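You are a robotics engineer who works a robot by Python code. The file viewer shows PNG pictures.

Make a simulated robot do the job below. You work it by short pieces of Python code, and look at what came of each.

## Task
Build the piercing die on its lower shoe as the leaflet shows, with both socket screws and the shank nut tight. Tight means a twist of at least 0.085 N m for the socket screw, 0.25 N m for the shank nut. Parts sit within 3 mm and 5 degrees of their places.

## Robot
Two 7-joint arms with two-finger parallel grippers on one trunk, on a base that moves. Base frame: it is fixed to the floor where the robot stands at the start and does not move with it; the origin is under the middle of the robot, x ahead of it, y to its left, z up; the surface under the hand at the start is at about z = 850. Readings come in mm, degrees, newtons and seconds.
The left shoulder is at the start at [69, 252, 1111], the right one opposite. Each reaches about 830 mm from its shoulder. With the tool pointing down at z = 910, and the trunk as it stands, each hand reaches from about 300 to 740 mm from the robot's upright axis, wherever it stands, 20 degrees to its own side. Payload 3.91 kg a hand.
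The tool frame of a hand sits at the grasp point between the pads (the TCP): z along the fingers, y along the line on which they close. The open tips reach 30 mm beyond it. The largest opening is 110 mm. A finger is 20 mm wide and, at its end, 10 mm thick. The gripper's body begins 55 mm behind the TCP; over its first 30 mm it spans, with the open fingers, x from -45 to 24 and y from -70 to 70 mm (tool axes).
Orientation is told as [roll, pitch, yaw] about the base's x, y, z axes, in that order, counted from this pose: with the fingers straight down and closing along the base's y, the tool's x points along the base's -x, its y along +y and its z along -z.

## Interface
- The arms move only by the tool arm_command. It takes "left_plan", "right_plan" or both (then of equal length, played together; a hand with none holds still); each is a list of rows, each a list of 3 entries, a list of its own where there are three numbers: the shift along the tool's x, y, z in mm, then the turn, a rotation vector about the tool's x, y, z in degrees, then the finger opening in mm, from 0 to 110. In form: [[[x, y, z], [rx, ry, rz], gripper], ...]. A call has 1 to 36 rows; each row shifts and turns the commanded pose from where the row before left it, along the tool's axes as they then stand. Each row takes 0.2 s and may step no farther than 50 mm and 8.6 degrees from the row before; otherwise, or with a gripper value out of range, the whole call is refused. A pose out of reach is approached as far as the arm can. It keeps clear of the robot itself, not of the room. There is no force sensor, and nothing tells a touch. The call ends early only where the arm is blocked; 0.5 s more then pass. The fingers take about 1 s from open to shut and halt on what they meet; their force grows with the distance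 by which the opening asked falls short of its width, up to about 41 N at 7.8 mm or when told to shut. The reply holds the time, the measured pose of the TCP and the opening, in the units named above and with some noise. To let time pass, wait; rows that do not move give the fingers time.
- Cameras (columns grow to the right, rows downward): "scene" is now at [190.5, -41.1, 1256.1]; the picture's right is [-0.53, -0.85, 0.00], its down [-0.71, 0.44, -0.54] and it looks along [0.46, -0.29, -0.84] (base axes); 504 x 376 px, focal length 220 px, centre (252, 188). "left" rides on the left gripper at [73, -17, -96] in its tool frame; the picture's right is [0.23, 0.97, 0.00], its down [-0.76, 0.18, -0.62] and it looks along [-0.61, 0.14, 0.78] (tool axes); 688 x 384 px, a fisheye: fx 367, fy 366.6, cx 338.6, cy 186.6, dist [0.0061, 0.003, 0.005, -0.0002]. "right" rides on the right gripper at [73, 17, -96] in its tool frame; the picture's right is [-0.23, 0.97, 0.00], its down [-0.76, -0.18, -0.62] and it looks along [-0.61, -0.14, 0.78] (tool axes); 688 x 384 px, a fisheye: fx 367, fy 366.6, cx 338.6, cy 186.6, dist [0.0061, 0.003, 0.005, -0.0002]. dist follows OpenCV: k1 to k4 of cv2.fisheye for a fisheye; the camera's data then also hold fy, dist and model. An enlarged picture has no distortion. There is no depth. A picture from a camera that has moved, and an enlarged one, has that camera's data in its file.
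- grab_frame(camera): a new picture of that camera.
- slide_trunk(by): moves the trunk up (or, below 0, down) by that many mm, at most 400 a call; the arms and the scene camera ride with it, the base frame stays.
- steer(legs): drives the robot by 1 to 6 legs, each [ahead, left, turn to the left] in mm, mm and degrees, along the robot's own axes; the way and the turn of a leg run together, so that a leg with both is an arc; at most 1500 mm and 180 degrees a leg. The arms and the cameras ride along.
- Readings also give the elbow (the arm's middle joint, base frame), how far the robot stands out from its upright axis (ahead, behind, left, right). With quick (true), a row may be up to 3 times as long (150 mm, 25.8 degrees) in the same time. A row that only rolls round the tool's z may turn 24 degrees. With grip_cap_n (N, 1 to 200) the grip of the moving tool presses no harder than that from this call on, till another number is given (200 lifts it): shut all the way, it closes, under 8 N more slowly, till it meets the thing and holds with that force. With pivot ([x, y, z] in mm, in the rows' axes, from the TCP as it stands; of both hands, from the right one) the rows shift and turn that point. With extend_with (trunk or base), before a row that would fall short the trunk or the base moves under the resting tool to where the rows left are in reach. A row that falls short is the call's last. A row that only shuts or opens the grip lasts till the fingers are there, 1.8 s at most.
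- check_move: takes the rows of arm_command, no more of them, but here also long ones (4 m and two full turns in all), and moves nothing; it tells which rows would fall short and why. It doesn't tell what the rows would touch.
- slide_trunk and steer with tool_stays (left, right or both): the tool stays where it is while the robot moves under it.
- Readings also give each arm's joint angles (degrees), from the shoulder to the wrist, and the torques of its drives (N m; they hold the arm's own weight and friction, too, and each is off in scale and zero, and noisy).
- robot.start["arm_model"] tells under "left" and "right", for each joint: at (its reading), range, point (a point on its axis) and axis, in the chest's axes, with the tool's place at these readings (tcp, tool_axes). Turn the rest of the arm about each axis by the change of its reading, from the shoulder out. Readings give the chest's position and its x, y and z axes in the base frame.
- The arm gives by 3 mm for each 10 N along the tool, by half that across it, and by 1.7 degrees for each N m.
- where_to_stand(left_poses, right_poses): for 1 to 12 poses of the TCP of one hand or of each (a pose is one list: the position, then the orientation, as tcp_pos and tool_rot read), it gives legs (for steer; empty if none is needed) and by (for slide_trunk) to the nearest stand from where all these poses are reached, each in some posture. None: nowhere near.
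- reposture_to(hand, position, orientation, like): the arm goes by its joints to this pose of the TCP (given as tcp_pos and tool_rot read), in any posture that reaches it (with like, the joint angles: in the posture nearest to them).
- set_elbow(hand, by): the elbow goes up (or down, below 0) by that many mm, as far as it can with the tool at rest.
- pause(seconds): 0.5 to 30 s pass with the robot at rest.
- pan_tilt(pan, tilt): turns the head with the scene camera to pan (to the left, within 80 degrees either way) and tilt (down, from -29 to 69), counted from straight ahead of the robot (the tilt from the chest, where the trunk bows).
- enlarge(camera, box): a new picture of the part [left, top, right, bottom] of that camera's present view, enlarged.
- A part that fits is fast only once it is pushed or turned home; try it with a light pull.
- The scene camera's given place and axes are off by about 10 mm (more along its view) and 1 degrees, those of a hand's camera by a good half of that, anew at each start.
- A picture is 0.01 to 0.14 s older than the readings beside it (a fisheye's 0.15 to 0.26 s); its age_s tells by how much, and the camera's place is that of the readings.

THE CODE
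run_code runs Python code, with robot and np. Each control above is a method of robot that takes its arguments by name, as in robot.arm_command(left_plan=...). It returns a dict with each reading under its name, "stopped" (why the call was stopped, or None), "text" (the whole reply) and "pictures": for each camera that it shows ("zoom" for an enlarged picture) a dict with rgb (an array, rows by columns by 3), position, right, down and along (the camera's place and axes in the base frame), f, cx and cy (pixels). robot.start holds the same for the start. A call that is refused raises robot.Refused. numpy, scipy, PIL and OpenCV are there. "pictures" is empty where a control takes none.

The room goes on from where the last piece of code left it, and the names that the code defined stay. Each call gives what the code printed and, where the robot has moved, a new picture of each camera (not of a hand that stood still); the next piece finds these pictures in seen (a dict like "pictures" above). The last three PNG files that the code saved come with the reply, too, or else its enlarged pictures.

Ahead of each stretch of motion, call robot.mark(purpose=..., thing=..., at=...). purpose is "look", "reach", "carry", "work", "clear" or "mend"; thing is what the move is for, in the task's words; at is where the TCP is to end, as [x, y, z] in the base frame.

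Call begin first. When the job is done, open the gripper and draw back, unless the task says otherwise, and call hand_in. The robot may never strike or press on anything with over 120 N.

Request:
begin()

```text
The code runs in /workdir/runs/start0.
time: 0.0
left_tcp_pos: [416.0, 118.7, 1125.2]
left_tool_rot: [0.0, 0.1, 0.0]
left_grip_width: 110.1
left_joint angles: [146.5, 32.8, -86.3, 108.1, 118.2, -99.9, 78.6]
left_joint torques: [14.35, -1.03, 5.92, -3.03, 0.11, -0.07, 0.12]
left_elbow: [331.7, 406.3, 1247.8]
right_tcp_pos: [357.6, -243.6, 1198.9]
right_tool_rot: [-0.1, 0.1, 0.0]
right_grip_width: 109.9
right_joint angles: [18.6, 138.3, 43.8, 113.6, -36.6, 90.1, -132.3]
right_joint torques: [8.78, 5.16, 4.33, -4.93, 0.09, -0.02, 0.01]
right_elbow: [138.7, -456.1, 1365.1]
trunk travel left (down, up): [-375.0, 139.0]
robot x, y, heading: [3.5, 2.0, -0.0]
stands out: [461.0, 300.0, 469.0, 537.0]
chest position: [50.4, 0.1, 1119.6]
chest axes: [[0.8749, 0.0, -0.4843], [0.0, 1.0, 0.0], [0.4843, 0.0, 0.8749]]
head pan, tilt: [-31.7, 57.0]
at 0 s; pictures: scene, right, left
```

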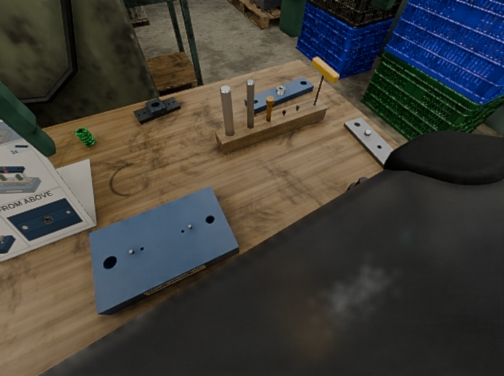

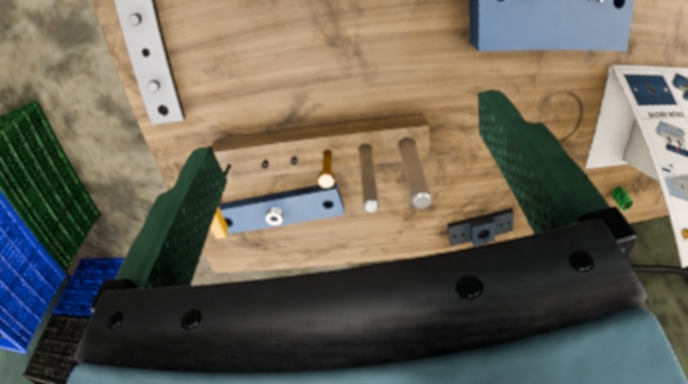

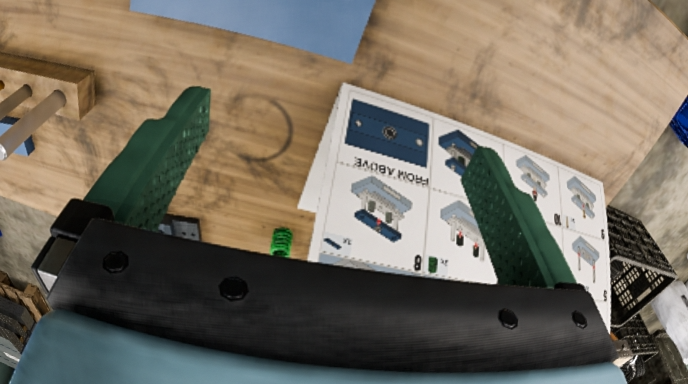

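```python
import numpy as np, cv2
from PIL import Image
print(robot.start.keys())
print(robot.start["arm_model"])
for k,v in robot.start["pictures"].items():
    print(k,{a:(b if a!='rgb' else b.shape) for a,b in v.items()})
robot.mark(purpose="look", thing="leaflet", at=[416.0,118.7,1125.2])
r=robot.pan_tilt(pan=20, tilt=45)
print(r["text"])
```

```text
dict_keys(['stopped', 'text', 'time', 'left_tcp_pos', 'left_tool_rot', 'left_grip_width', 'left_joint angles', 'left_joint torques', 'left_elbow', 'right_tcp_pos', 'right_tool_rot', 'right_grip_width', 'right_joint angles', 'right_joint torques', 'right_elbow', 'trunk travel left (down, up)', 'robot x, y, heading', 'stands out', 'chest position', 'chest axes', 'head pan, tilt', 'pictures', 'arm_model'])
{'left': {'at': [146.53, 32.8, -86.25, 108.14, 118.2, -99.88, 78.61], 'range': [[-66.0, 170.0], [-23.0, 147.0], [-147.0, 147.0], [2.0, 144.0], [-164.0, 164.0], [-115.0, 115.0], [-172.0, 172.0]], 'point': [[20.0, 182.0, 0.0], [20.0, 252.0, 0.0], [66.3, 306.1, 70.0], [181.6, 407.1, 248.0], [205.7, 319.8, 296.5], [223.9, 118.1, 347.6], [250.5, 118.0, 299.5]], 'axis': [[0.0, -1.0, 0.0], [-0.8341, 0.0, 0.5516], [-0.4636, -0.5417, -0.7012], [0.8519, -0.0549, -0.5209], [-0.0872, 0.9657, -0.2445], [-0.8577, -0.1976, -0.4747], [-0.4843, 0.0002, 0.8749]], 'slides': [False, False, False, False, False, False, False], 'tcp': [315.9, 118.0, 181.4], 'tool_axes': [[-0.8749, -0.0001, -0.4843], [0.0, 1.0, -0.0002], [0.4843, -0.0002, -0.8749]]}, 'right': {'at': [18.57, 138.34, 43.79, 113.56, -36.64, 90.09, -132.29], 'range': [[-66.0, 170.0], [-23.0, 147.0], [-147.0, 147.0], [2.0, 144.0], [-164.0, 164.0], [-115.0, 115.0], [-172.0, 172.0]], 'point': [[20.0, -182.0, 0.0], [20.0, -252.0, 0.0], [-3.8, -318.4, 70.7], [-43.1, -457.7, 255.7], [14.6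, -397.1, 315.3], [137.5, -242.5, 383.7], [164.1, -242.5, 335.6]], 'axis': [[0.0, -1.0, 0.0], [-0.9479, 0.0, -0.3185], [-0.238, -0.6647, 0.7082], [-0.8088, 0.5393, 0.2344], [0.588, 0.7397, 0.3273], [-0.6471, 0.673, -0.3583], [0.4844, 0.0, -0.8748]], 'slides': [False, False, False, False, False, False, False], 'tcp': [229.5, -242.5, 217.5], 'tool_axes': [[-0.8748, 0.0001, -0.4844], [0.0, 1.0, 0.0001], [0.4844, 0.0, -0.8748]]}}
scene {'position': array([ 190.5,  -41.1, 1256.1]), 'right': array([-0.525 , -0.8511,  0.    ]), 'down': array([-0.714 ,  0.4404, -0.5443]), 'along': array([ 0.4633, -0.2858, -0.8389]), 'f': 219.5, 'cx': 252.0, 'cy': 188.0, 'age_s': 0.032, 'rgb': (376, 504, 3)}
right {'position': array([ 286.4, -227.2, 1295. ]), 'right': array([0.2275, 0.9737, 0.0016]), 'down': array([ 0.7613, -0.1789,  0.6232]), 'along': array([ 0.6071, -0.1406, -0.7821]), 'f': 367.0, 'cx': 338.6, 'cy': 186.6, 'fy': 366.6, 'dist': array([ 0.0061,  0.003 ,  0.005 , -0.0002]), 'model': 'fisheye', 'age_s': 0.202, 'rgb': (384, 688, 3)}
left {'position': array([ 343.2,  101.7, 1222.5]), 'right': array([-2.262e-01,  9.741e-01, -5.000e-04]), 'down': array([0.7621, 0.1773, 0.6227]), 'along': array([ 0.6067,  0.1405, -0.7825]), 'f': 367.0, 'cx': 338.6, 'cy': 186.6, 'fy': 366.6, 'dist': array([ 0.0061,  0.003 ,  0.005 , -0.0002]), 'model': 'fisheye', 'age_s': 0.228, 'rgb': (384, 688, 3)}
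time: 1.6
left_tcp_pos: [416.0, 118.7, 1125.2]
left_tool_rot: [0.0, 0.1, 0.0]
left_grip_width: 110.1
left_joint angles: [146.5, 32.8, -86.3, 108.1, 118.2, -99.9, 78.6]
left_joint torques: [14.44, -1.05, 6.29, -2.74, 0.05, -0.1, 0.19]
left_elbow: [331.7, 406.3, 1247.8]
right_tcp_pos: [357.6, -243.6, 1198.9]
right_tool_rot: [-0.1, 0.1, 0.0]
right_grip_width: 109.9
right_joint angles: [18.6, 138.3, 43.8, 113.6, -36.6, 90.1, -132.3]
right_joint torques: [8.73, 5.16, 4.35, -4.99, 0.08, -0.02, 0.01]
right_elbow: [138.7, -456.1, 1365.1]
trunk travel left (down, up): [-375.0, 139.0]
robot x, y, heading: [3.5, 2.0, -0.0]
stands out: [461.0, 300.0, 470.0, 537.0]
chest position: [50.4, 0.1, 1119.6]
chest axes: [[0.8749, 0.0, -0.4843], [0.0, 1.0, 0.0], [0.4843, 0.0, 0.8749]]
head pan, tilt: [20.0, 45.0]
at 2 s; pictures: scene
```

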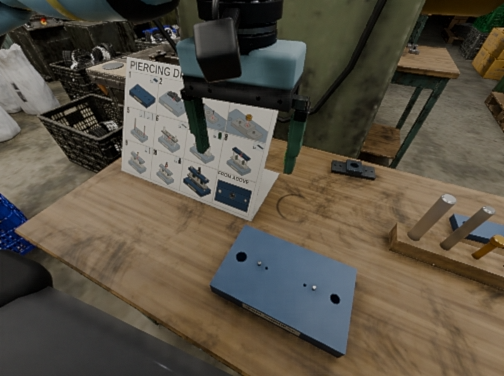

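```python
def save(p,name,scale=1):
    im=Image.fromarray(p['rgb'] if isinstance(p,dict) else p)
    if scale!=1: im=im.resize((int(im.width*scale),int(im.height*scale)),Image.LANCZOS)
    im.save(name)
def zoom(cam,box,name=None):
    r=robot.enlarge(camera=cam,box=list(box))
    p=r['pictures']['zoom']
    if name: save(p,name)
    return p
p=zoom('scene',[115,50,285,220],'a.png'); print({a:(b if a!='rgb' else b.shape) for a,b in p.items()})
p=zoom('scene',[115,52,205,122],'b.png')
p=zoom('scene',[115,112,215,202],'c.png')
```

```text
{'position': array([ 210.4,   31.4, 1273.9]), 'right': array([ 0.342 , -0.9397,  0.    ]), 'down': array([-0.665 , -0.242 , -0.7066]), 'along': array([ 0.664 ,  0.2416, -0.7077]), 'f': 485.5, 'cx': 367.0, 'cy': 305.2, 'age_s': 0.029, 'rgb': (376, 504, 3)}
at 2 s; pictures: a.png, b.png, c.png
```

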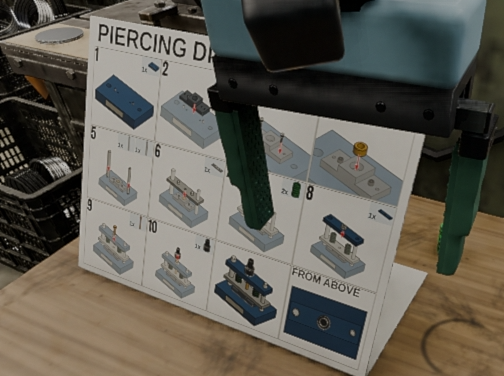

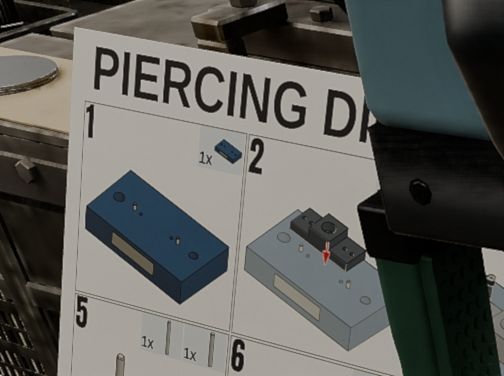

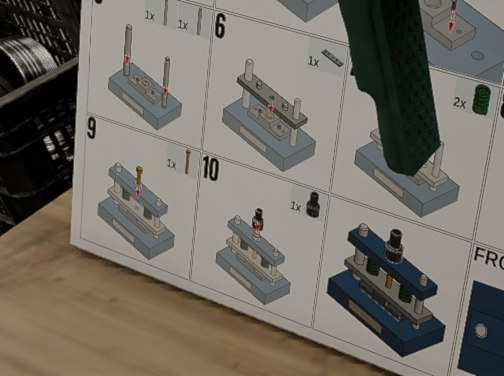

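```python
def zc(cam,cx,cy,w,name=None):
    asp = 376/504 if cam=='scene' else 384/688
    return zoom(cam,[cx-w/2,cy-w*asp/2,cx+w/2,cy+w*asp/2],name)
def up(p,s=2): 
    a=p['rgb'] if isinstance(p,dict) else p
    return cv2.resize(a,None,fx=s,fy=s,interpolation=cv2.INTER_CUBIC)
save(up(zc('scene',160,100,84)),'a.png')
save(up(zc('scene',155,145,84)),'b.png')
save(up(zc('scene',235,140,84)),'c.png')
```

```text
at 2 s; pictures: a.png, b.png, c.png
```

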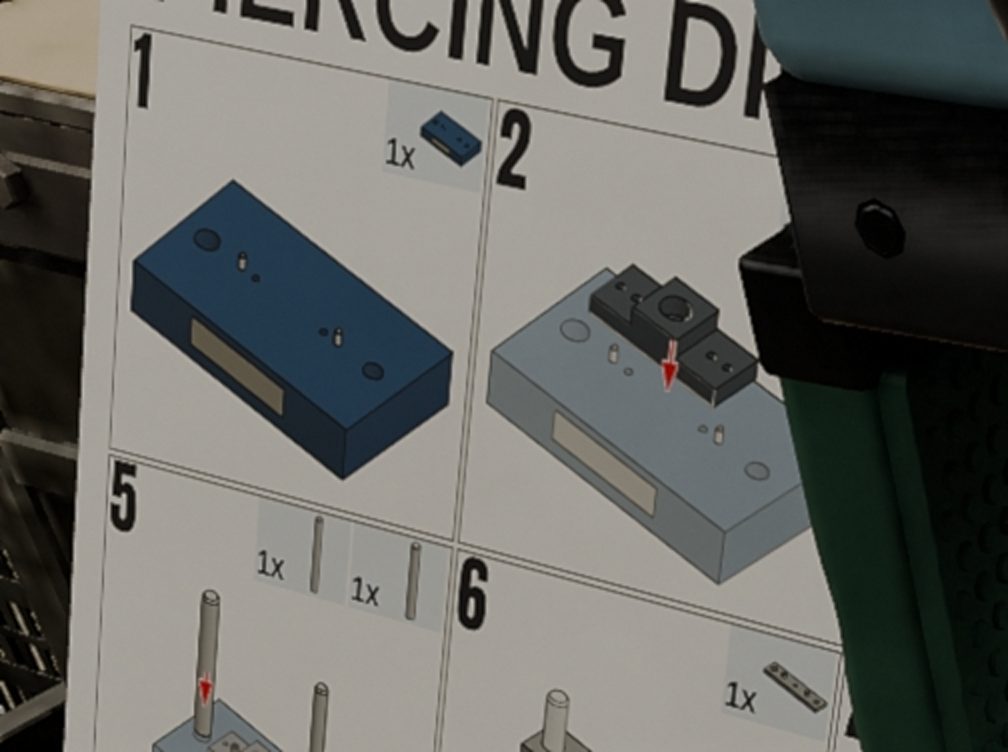

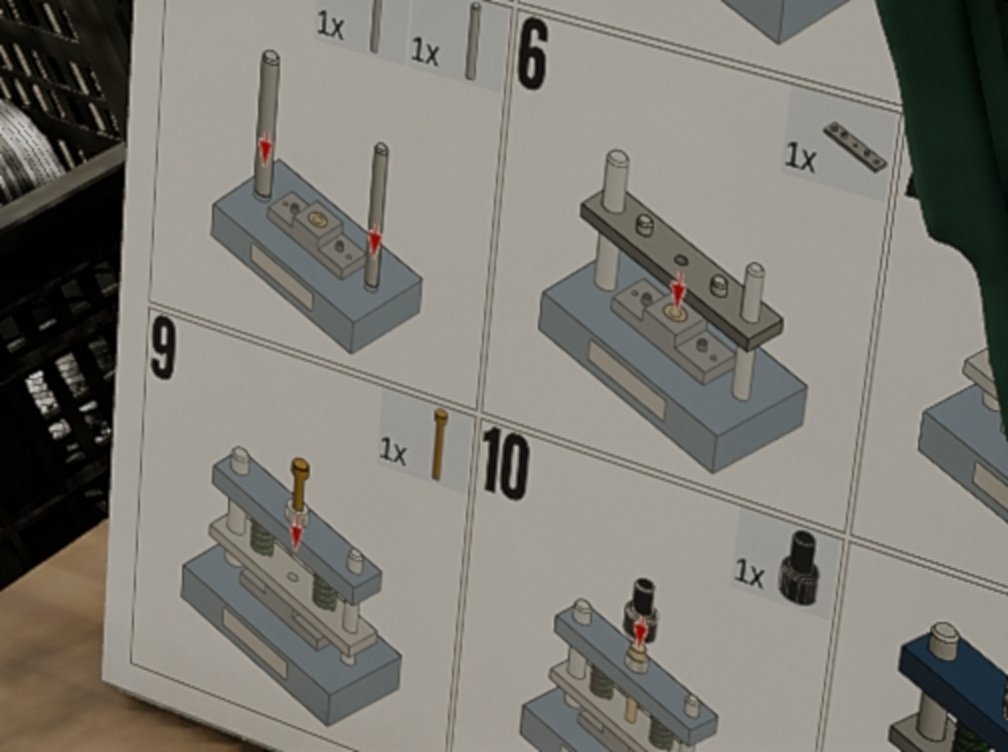

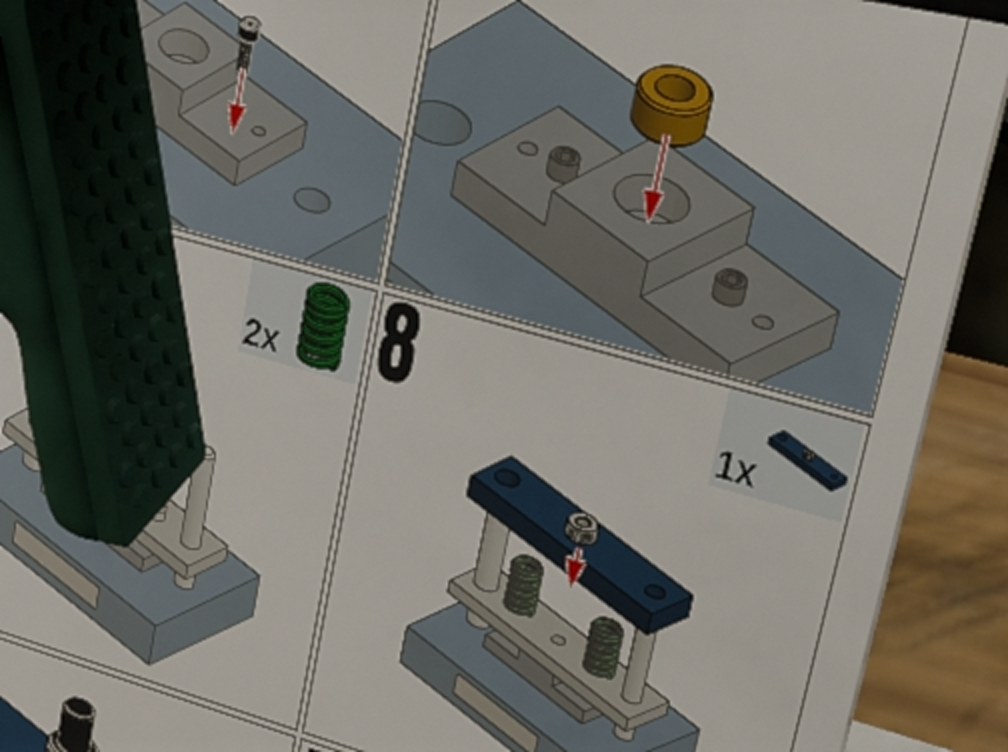

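```python
save(up(zc('scene',215,185,84)),'a.png')
save(up(zc('left',440,190,260),1.5),'b.png')
save(up(zc('left',550,215,200),1.5),'c.png')
```

```text
at 2 s; pictures: a.png, b.png, c.png
```

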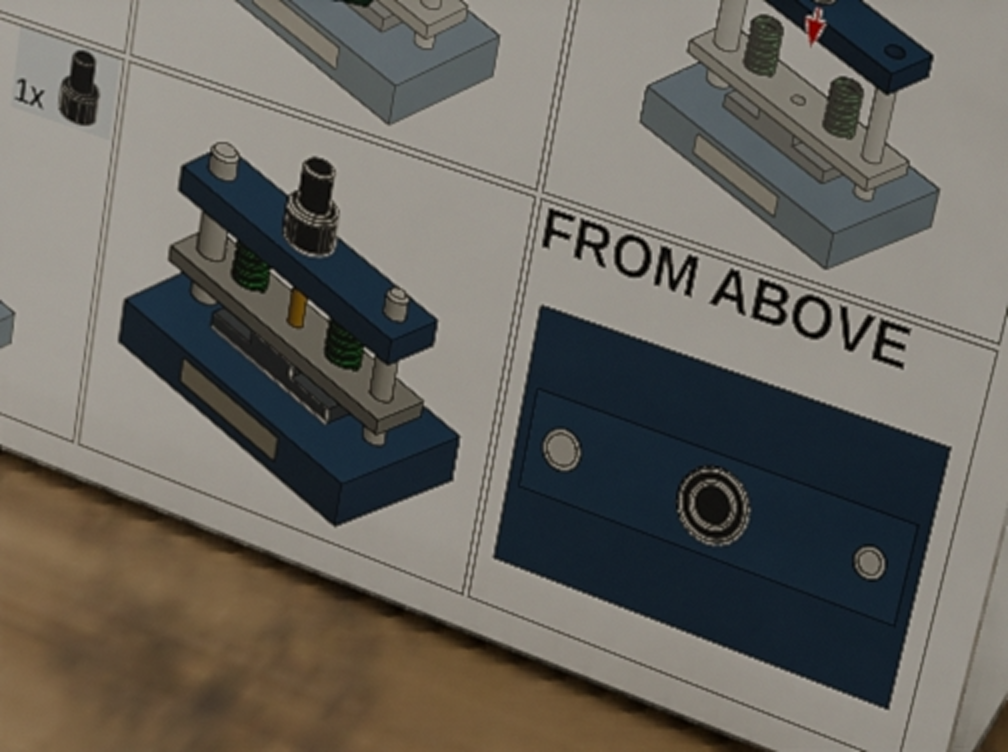

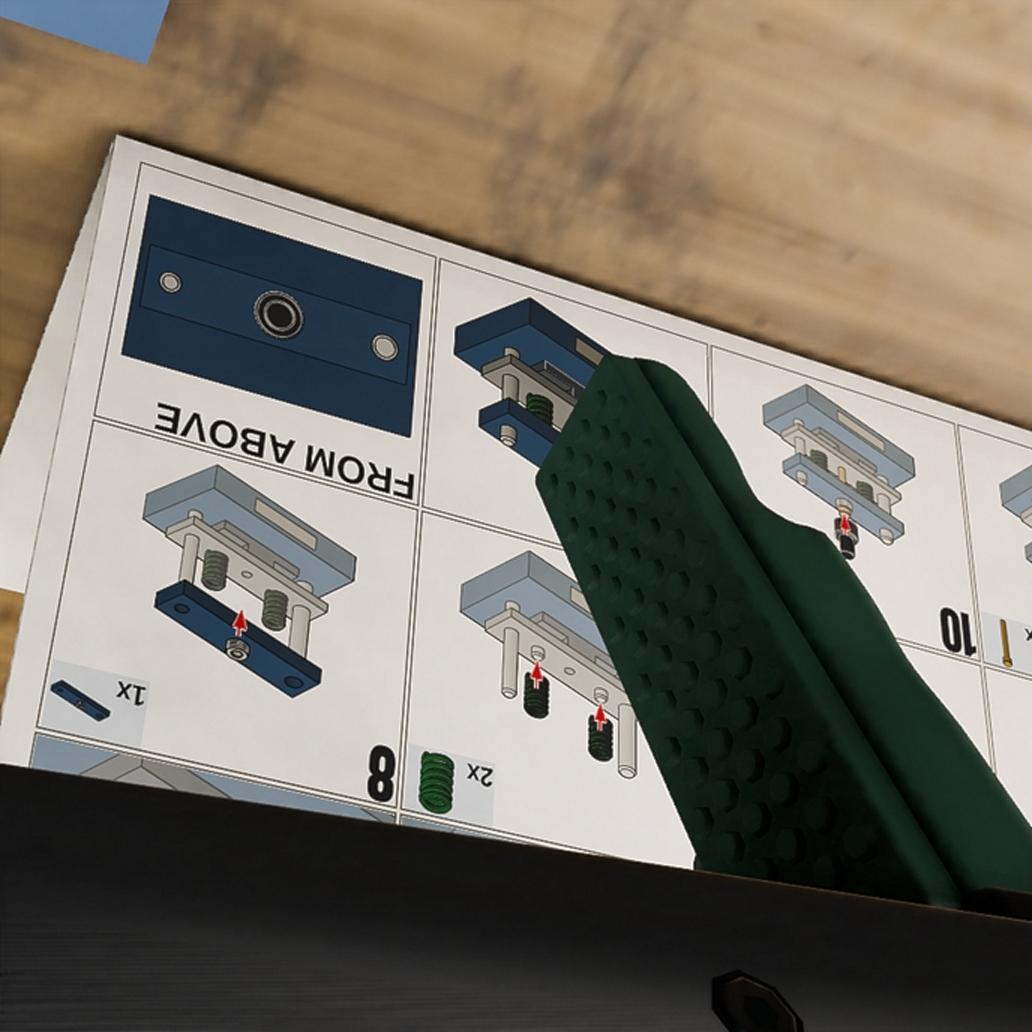

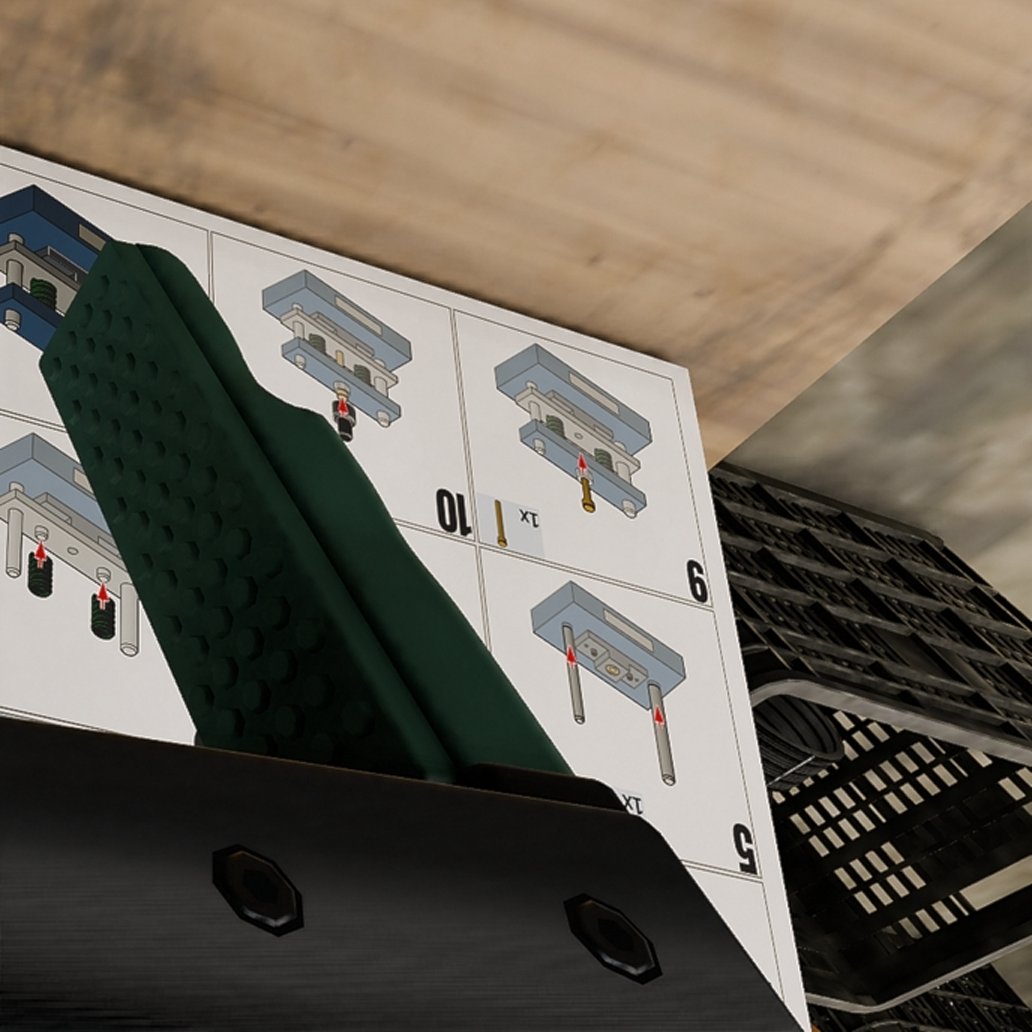

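```python
S1={}
S1['shoe']=zc('scene',285,285,180); save(up(S1['shoe']),'a.png')
S1['blk']=zc('scene',353,170,84); save(up(S1['blk']),'b.png')
S1['rack']=zc('scene',440,235,128); save(up(S1['rack']),'c.png')
S1['shoeL']=zc('scene',255,262,84);S1['shoeR']=zc('scene',320,292,84)
```

```text
at 2 s; pictures: a.png, b.png, c.png
```

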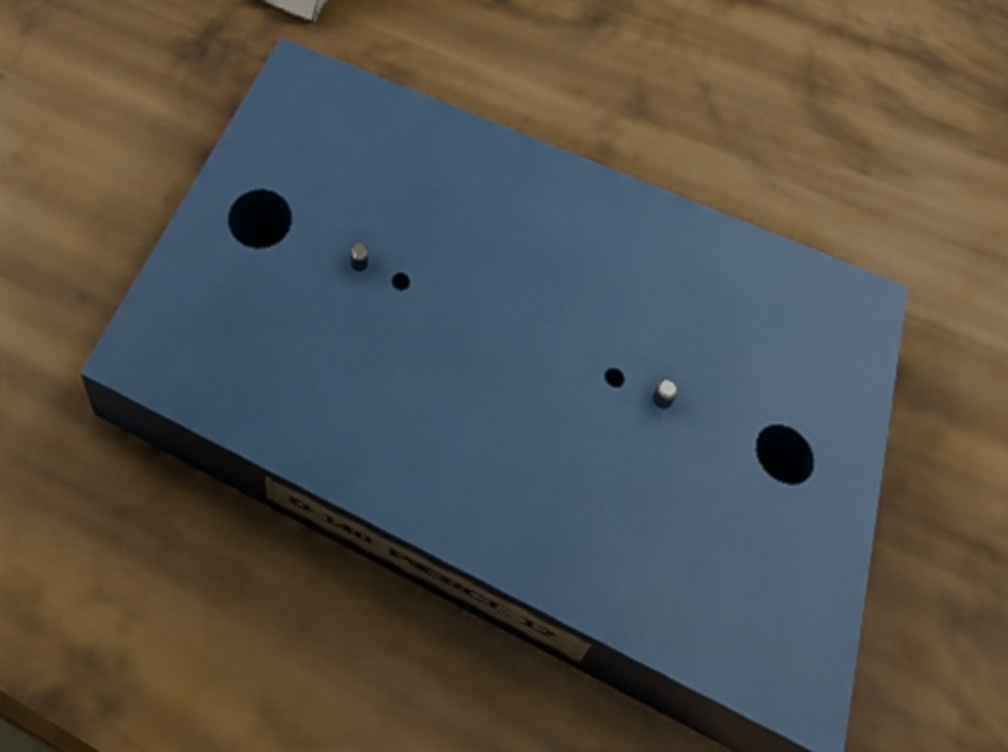

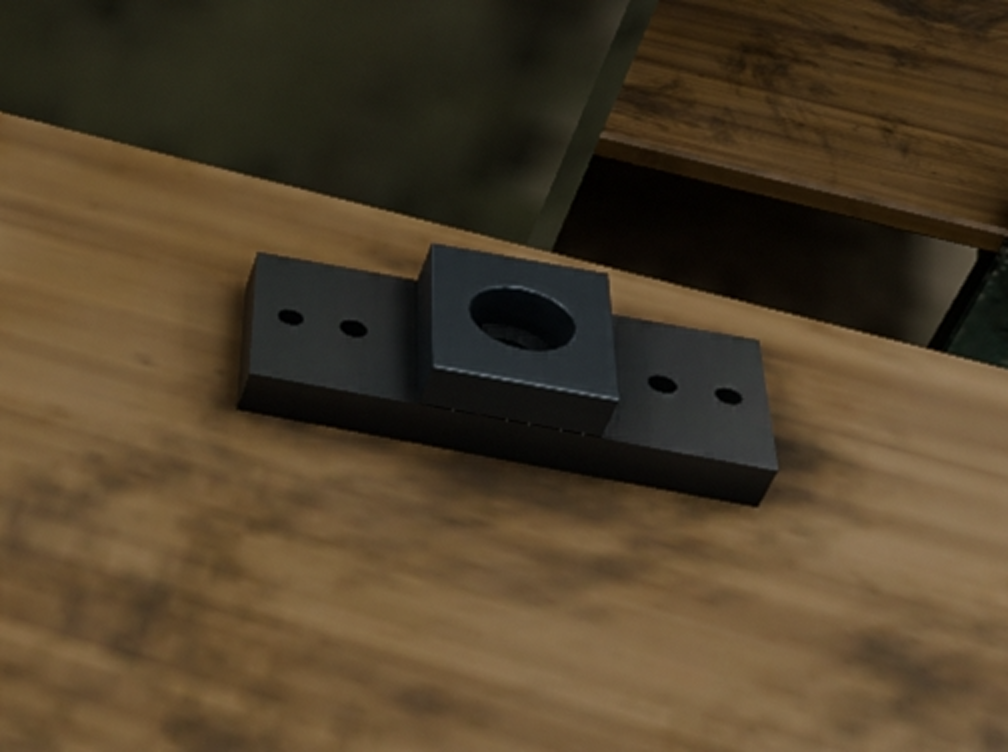

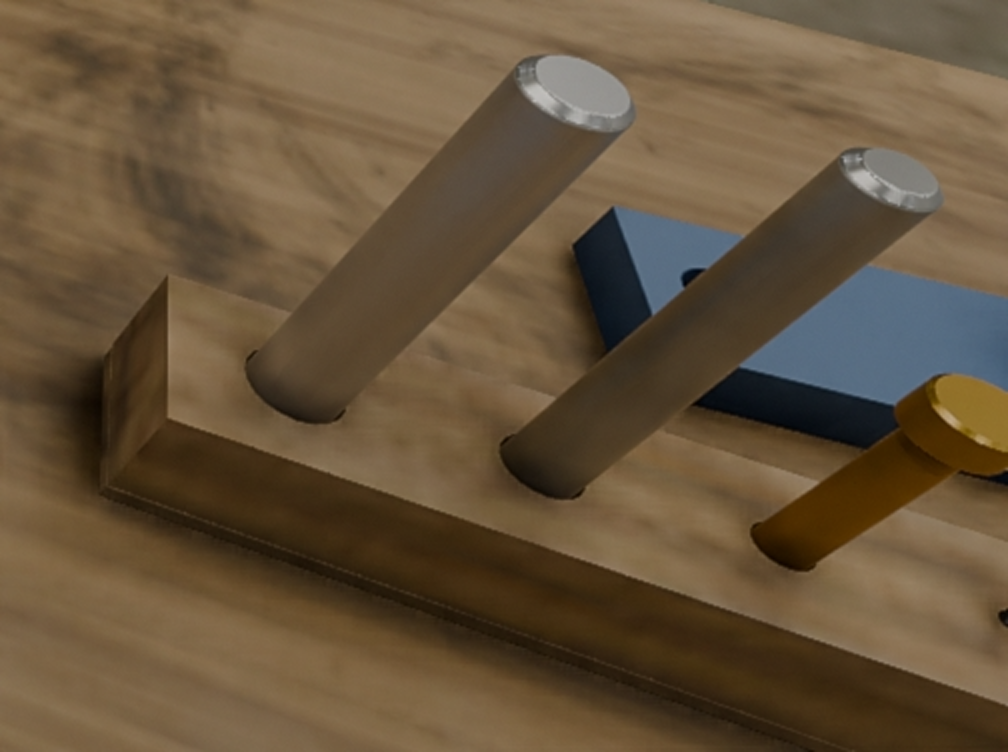

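```python
R0={}
R0['rack']=zc('right',320,180,260); save(up(R0['rack'],1.5),'a.png')
print({a:(b if a!='rgb' else b.shape) for a,b in R0['rack'].items()})
R0['blk']=zc('right',480,225,115); save(up(R0['blk'],1.5),'b.png')
R0['str']=zc('right',150,65,200); save(up(R0['str'],1.5),'c.png')
```

```text
{'position': array([ 286.4, -227.2, 1294.9]), 'right': array([0.2275, 0.9737, 0.0015]), 'down': array([ 0.7613, -0.1789,  0.6232]), 'along': array([ 0.6071, -0.1406, -0.7821]), 'f': 913.4, 'cx': 397.3, 'cy': 362.0, 'age_s': 0.234, 'rgb': (688, 688, 3)}
at 2 s; pictures: a.png, b.png, c.png
```

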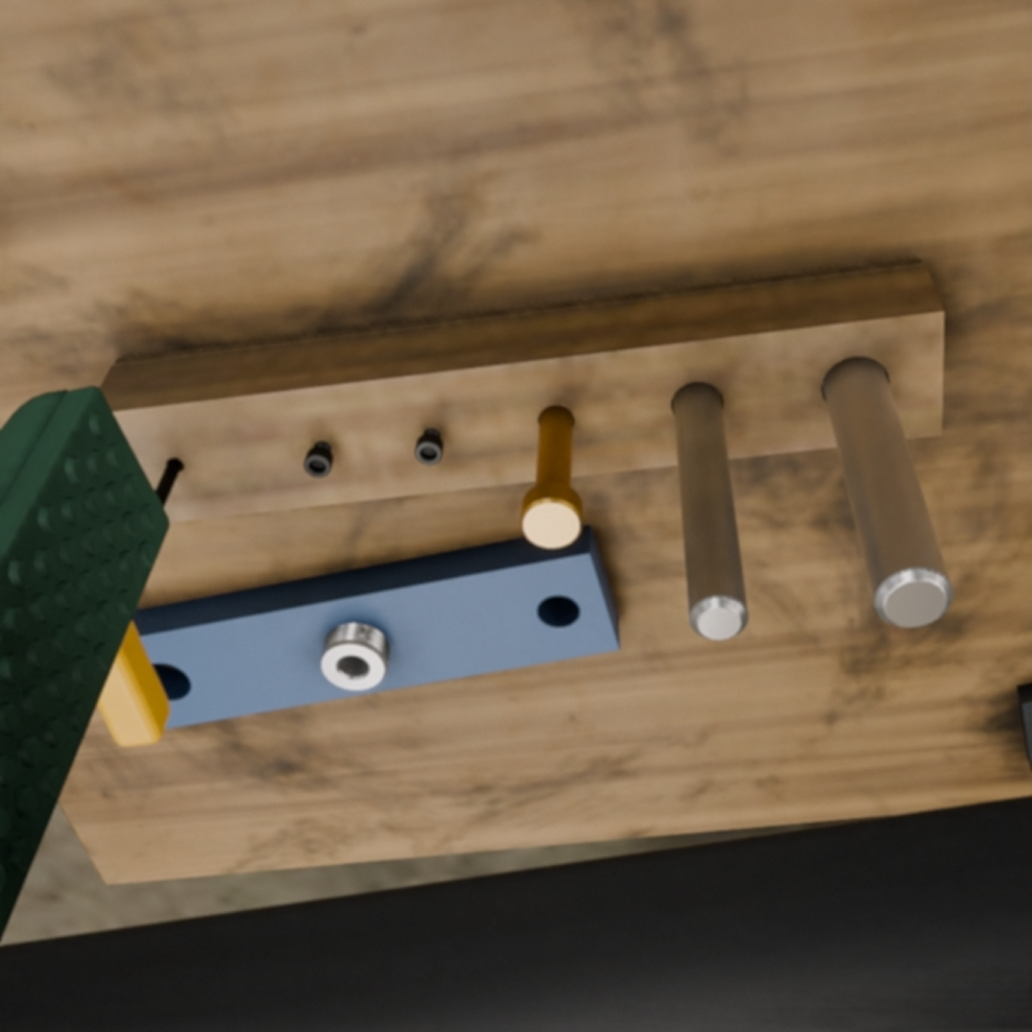

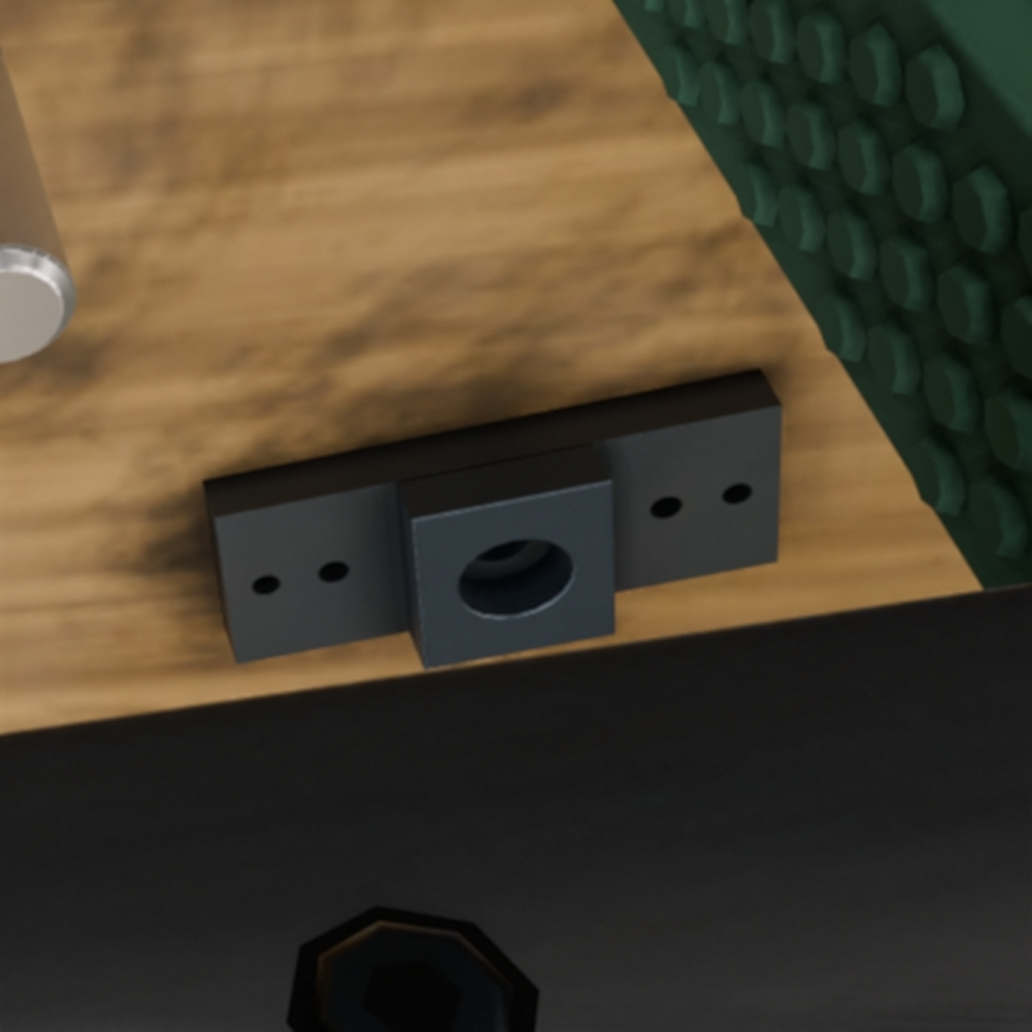

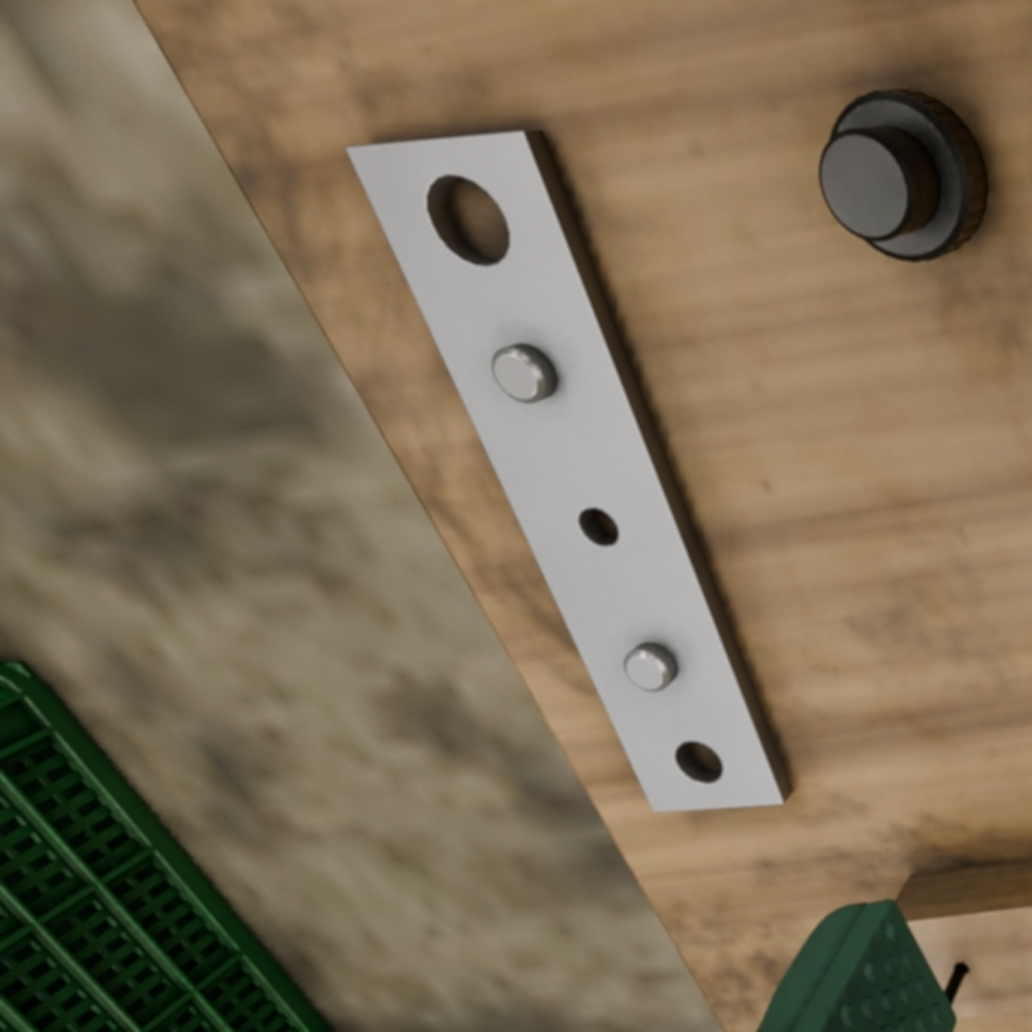

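```python
R0['a']=zc('right',590,190,196); save(up(R0['a'],1.5),'a.png')
R0['b']=zc('right',400,60,380); save(up(R0['b'],1.5),'b.png')
print({a:(b if a!='rgb' else b.shape) for a,b in R0['b'].items()})
R0['shoe']=zc('right',560,55,200); save(up(R0['shoe'],1.5),'c.png')
```

```text
Traceback (most recent call last):
  File "code7", line 3, in <module>
    R0['b']=zc('right',400,60,380); save(up(R0['b'],1.5),'b.png')
            ~~^^^^^^^^^^^^^^^^^^^^
  File "code3", line 4, in zc
    return zoom(cam,[cx-w/2,cy-w*asp/2,cx+w/2,cy+w*asp/2],name)
  File "code2", line 7, in zoom
    r=robot.enlarge(camera=cam,box=list(box))
Refused: -46.04651162790698 is not a number from 0 to 384
at 2 s; pictures: a.png
```

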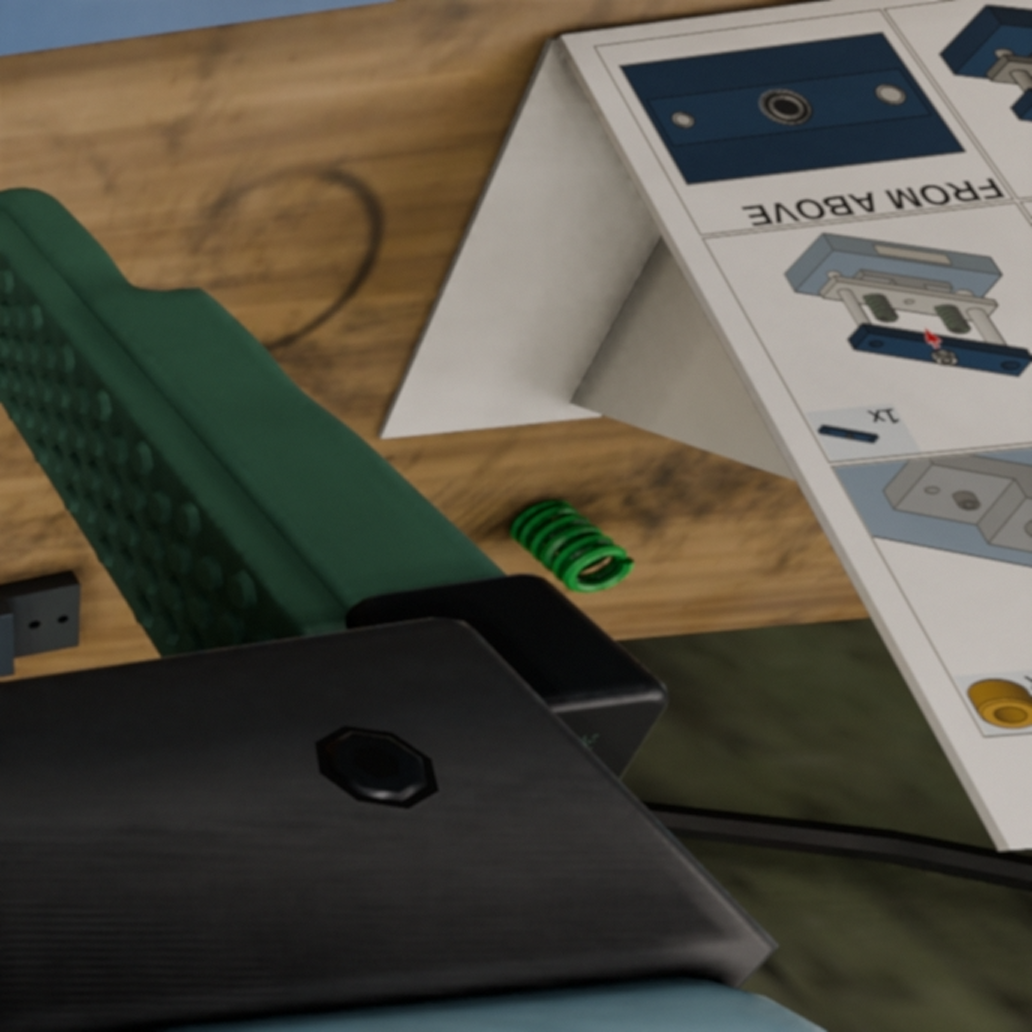

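```python
R0['b']=zoom('right',[150,0,550,10]); save(up(R0['b'],1.5),'a.png')
print({a:(b if a!='rgb' else b.shape) for a,b in R0['b'].items()})
R0['shoe']=zoom('right',[450,0,650,10]); save(up(R0['shoe'],1.5),'b.png')
L0={}
L0['b']=zoom('left',[100,0,500,10]); save(up(L0['b'],1.5),'c.png')
```

```text
{'position': array([ 286.4, -227.2, 1294.9]), 'right': array([0.2275, 0.9737, 0.0015]), 'down': array([ 0.7613, -0.1789,  0.6232]), 'along': array([ 0.6071, -0.1406, -0.7821]), 'f': 513.0, 'cx': 319.3, 'cy': 640.6, 'age_s': 0.234, 'rgb': (688, 688, 3)}
at 2 s; pictures: a.png, b.png, c.png
```

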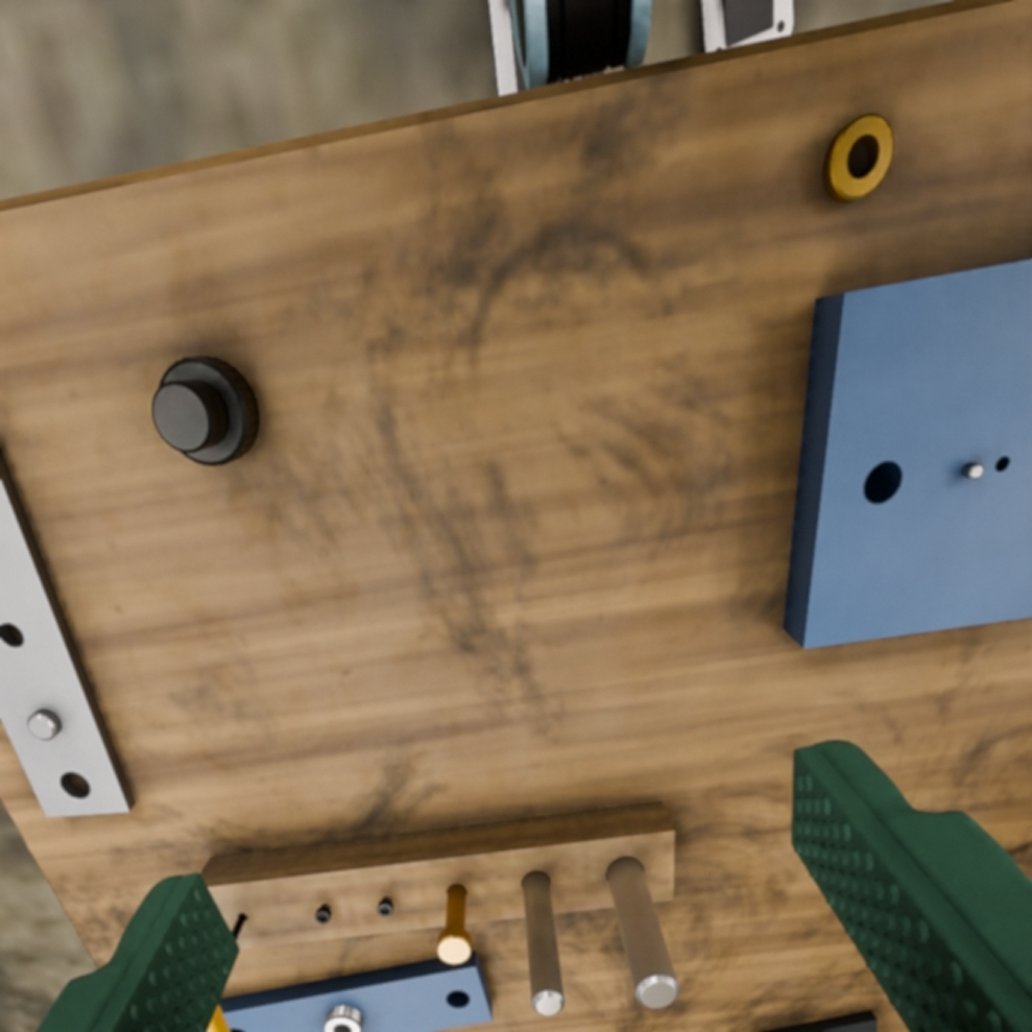

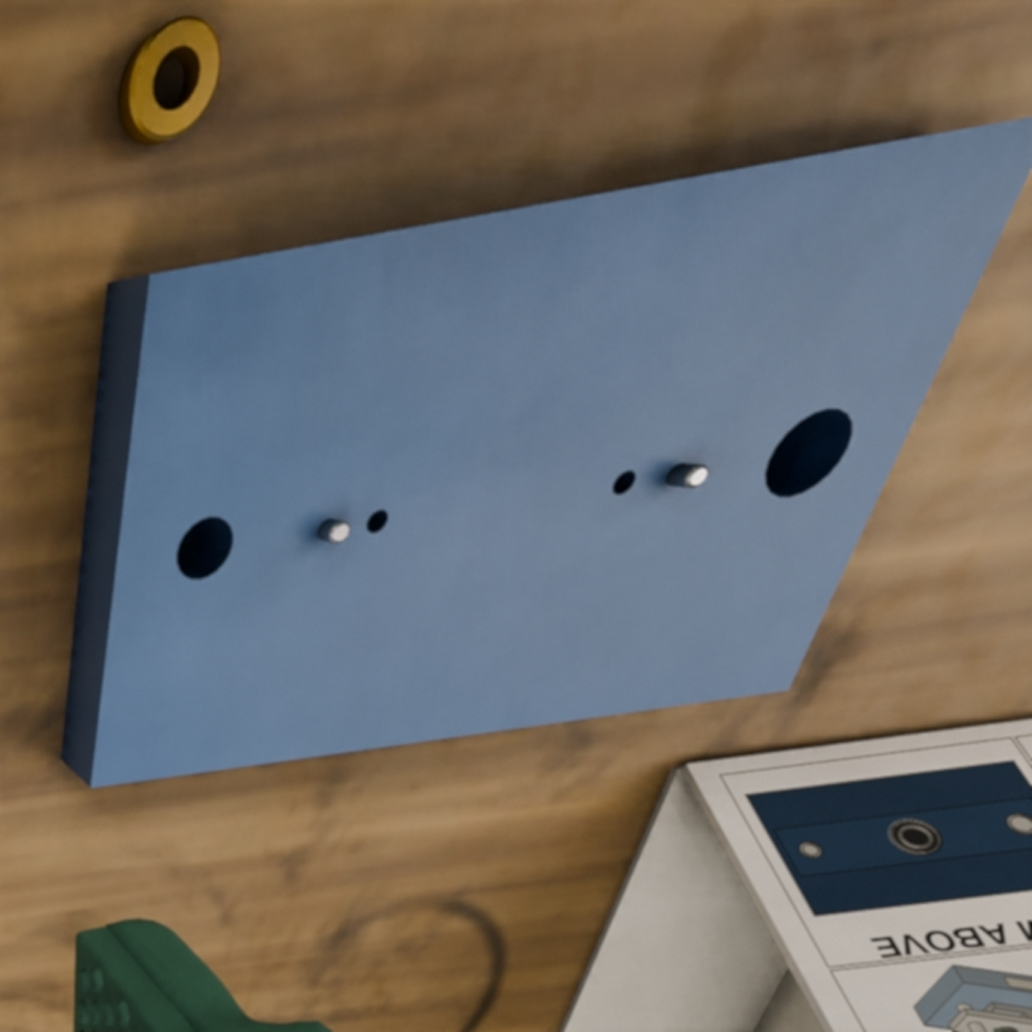

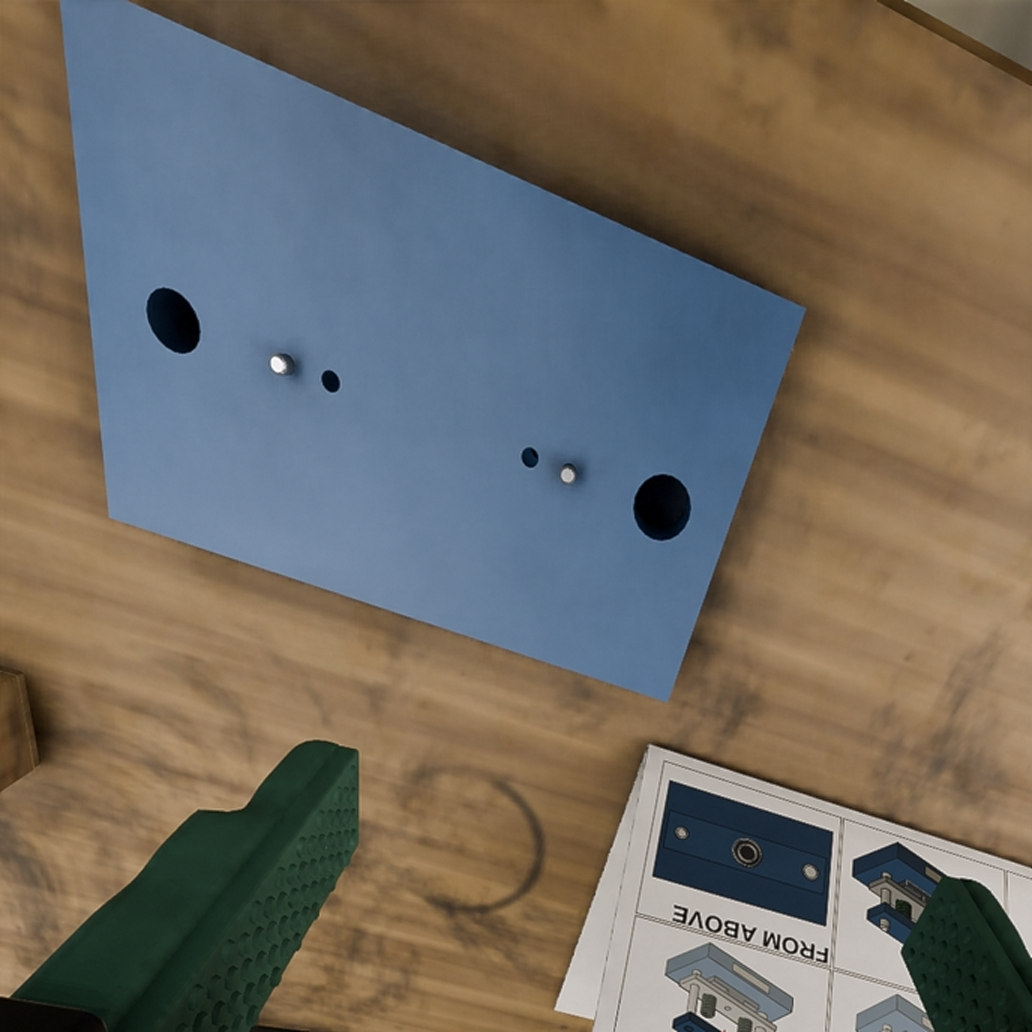

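```python
R0['c']=zoom('right',[0,0,330,10]); save(up(R0['c'],1.5),'a.png')
L0['c']=zoom('left',[380,0,688,10]); save(up(L0['c'],1.5),'b.png')
L0['d']=zoom('left',[100,200,400,210]); save(up(L0['d'],1.5),'c.png')
```

```text
at 2 s; pictures: a.png, b.png, c.png
```

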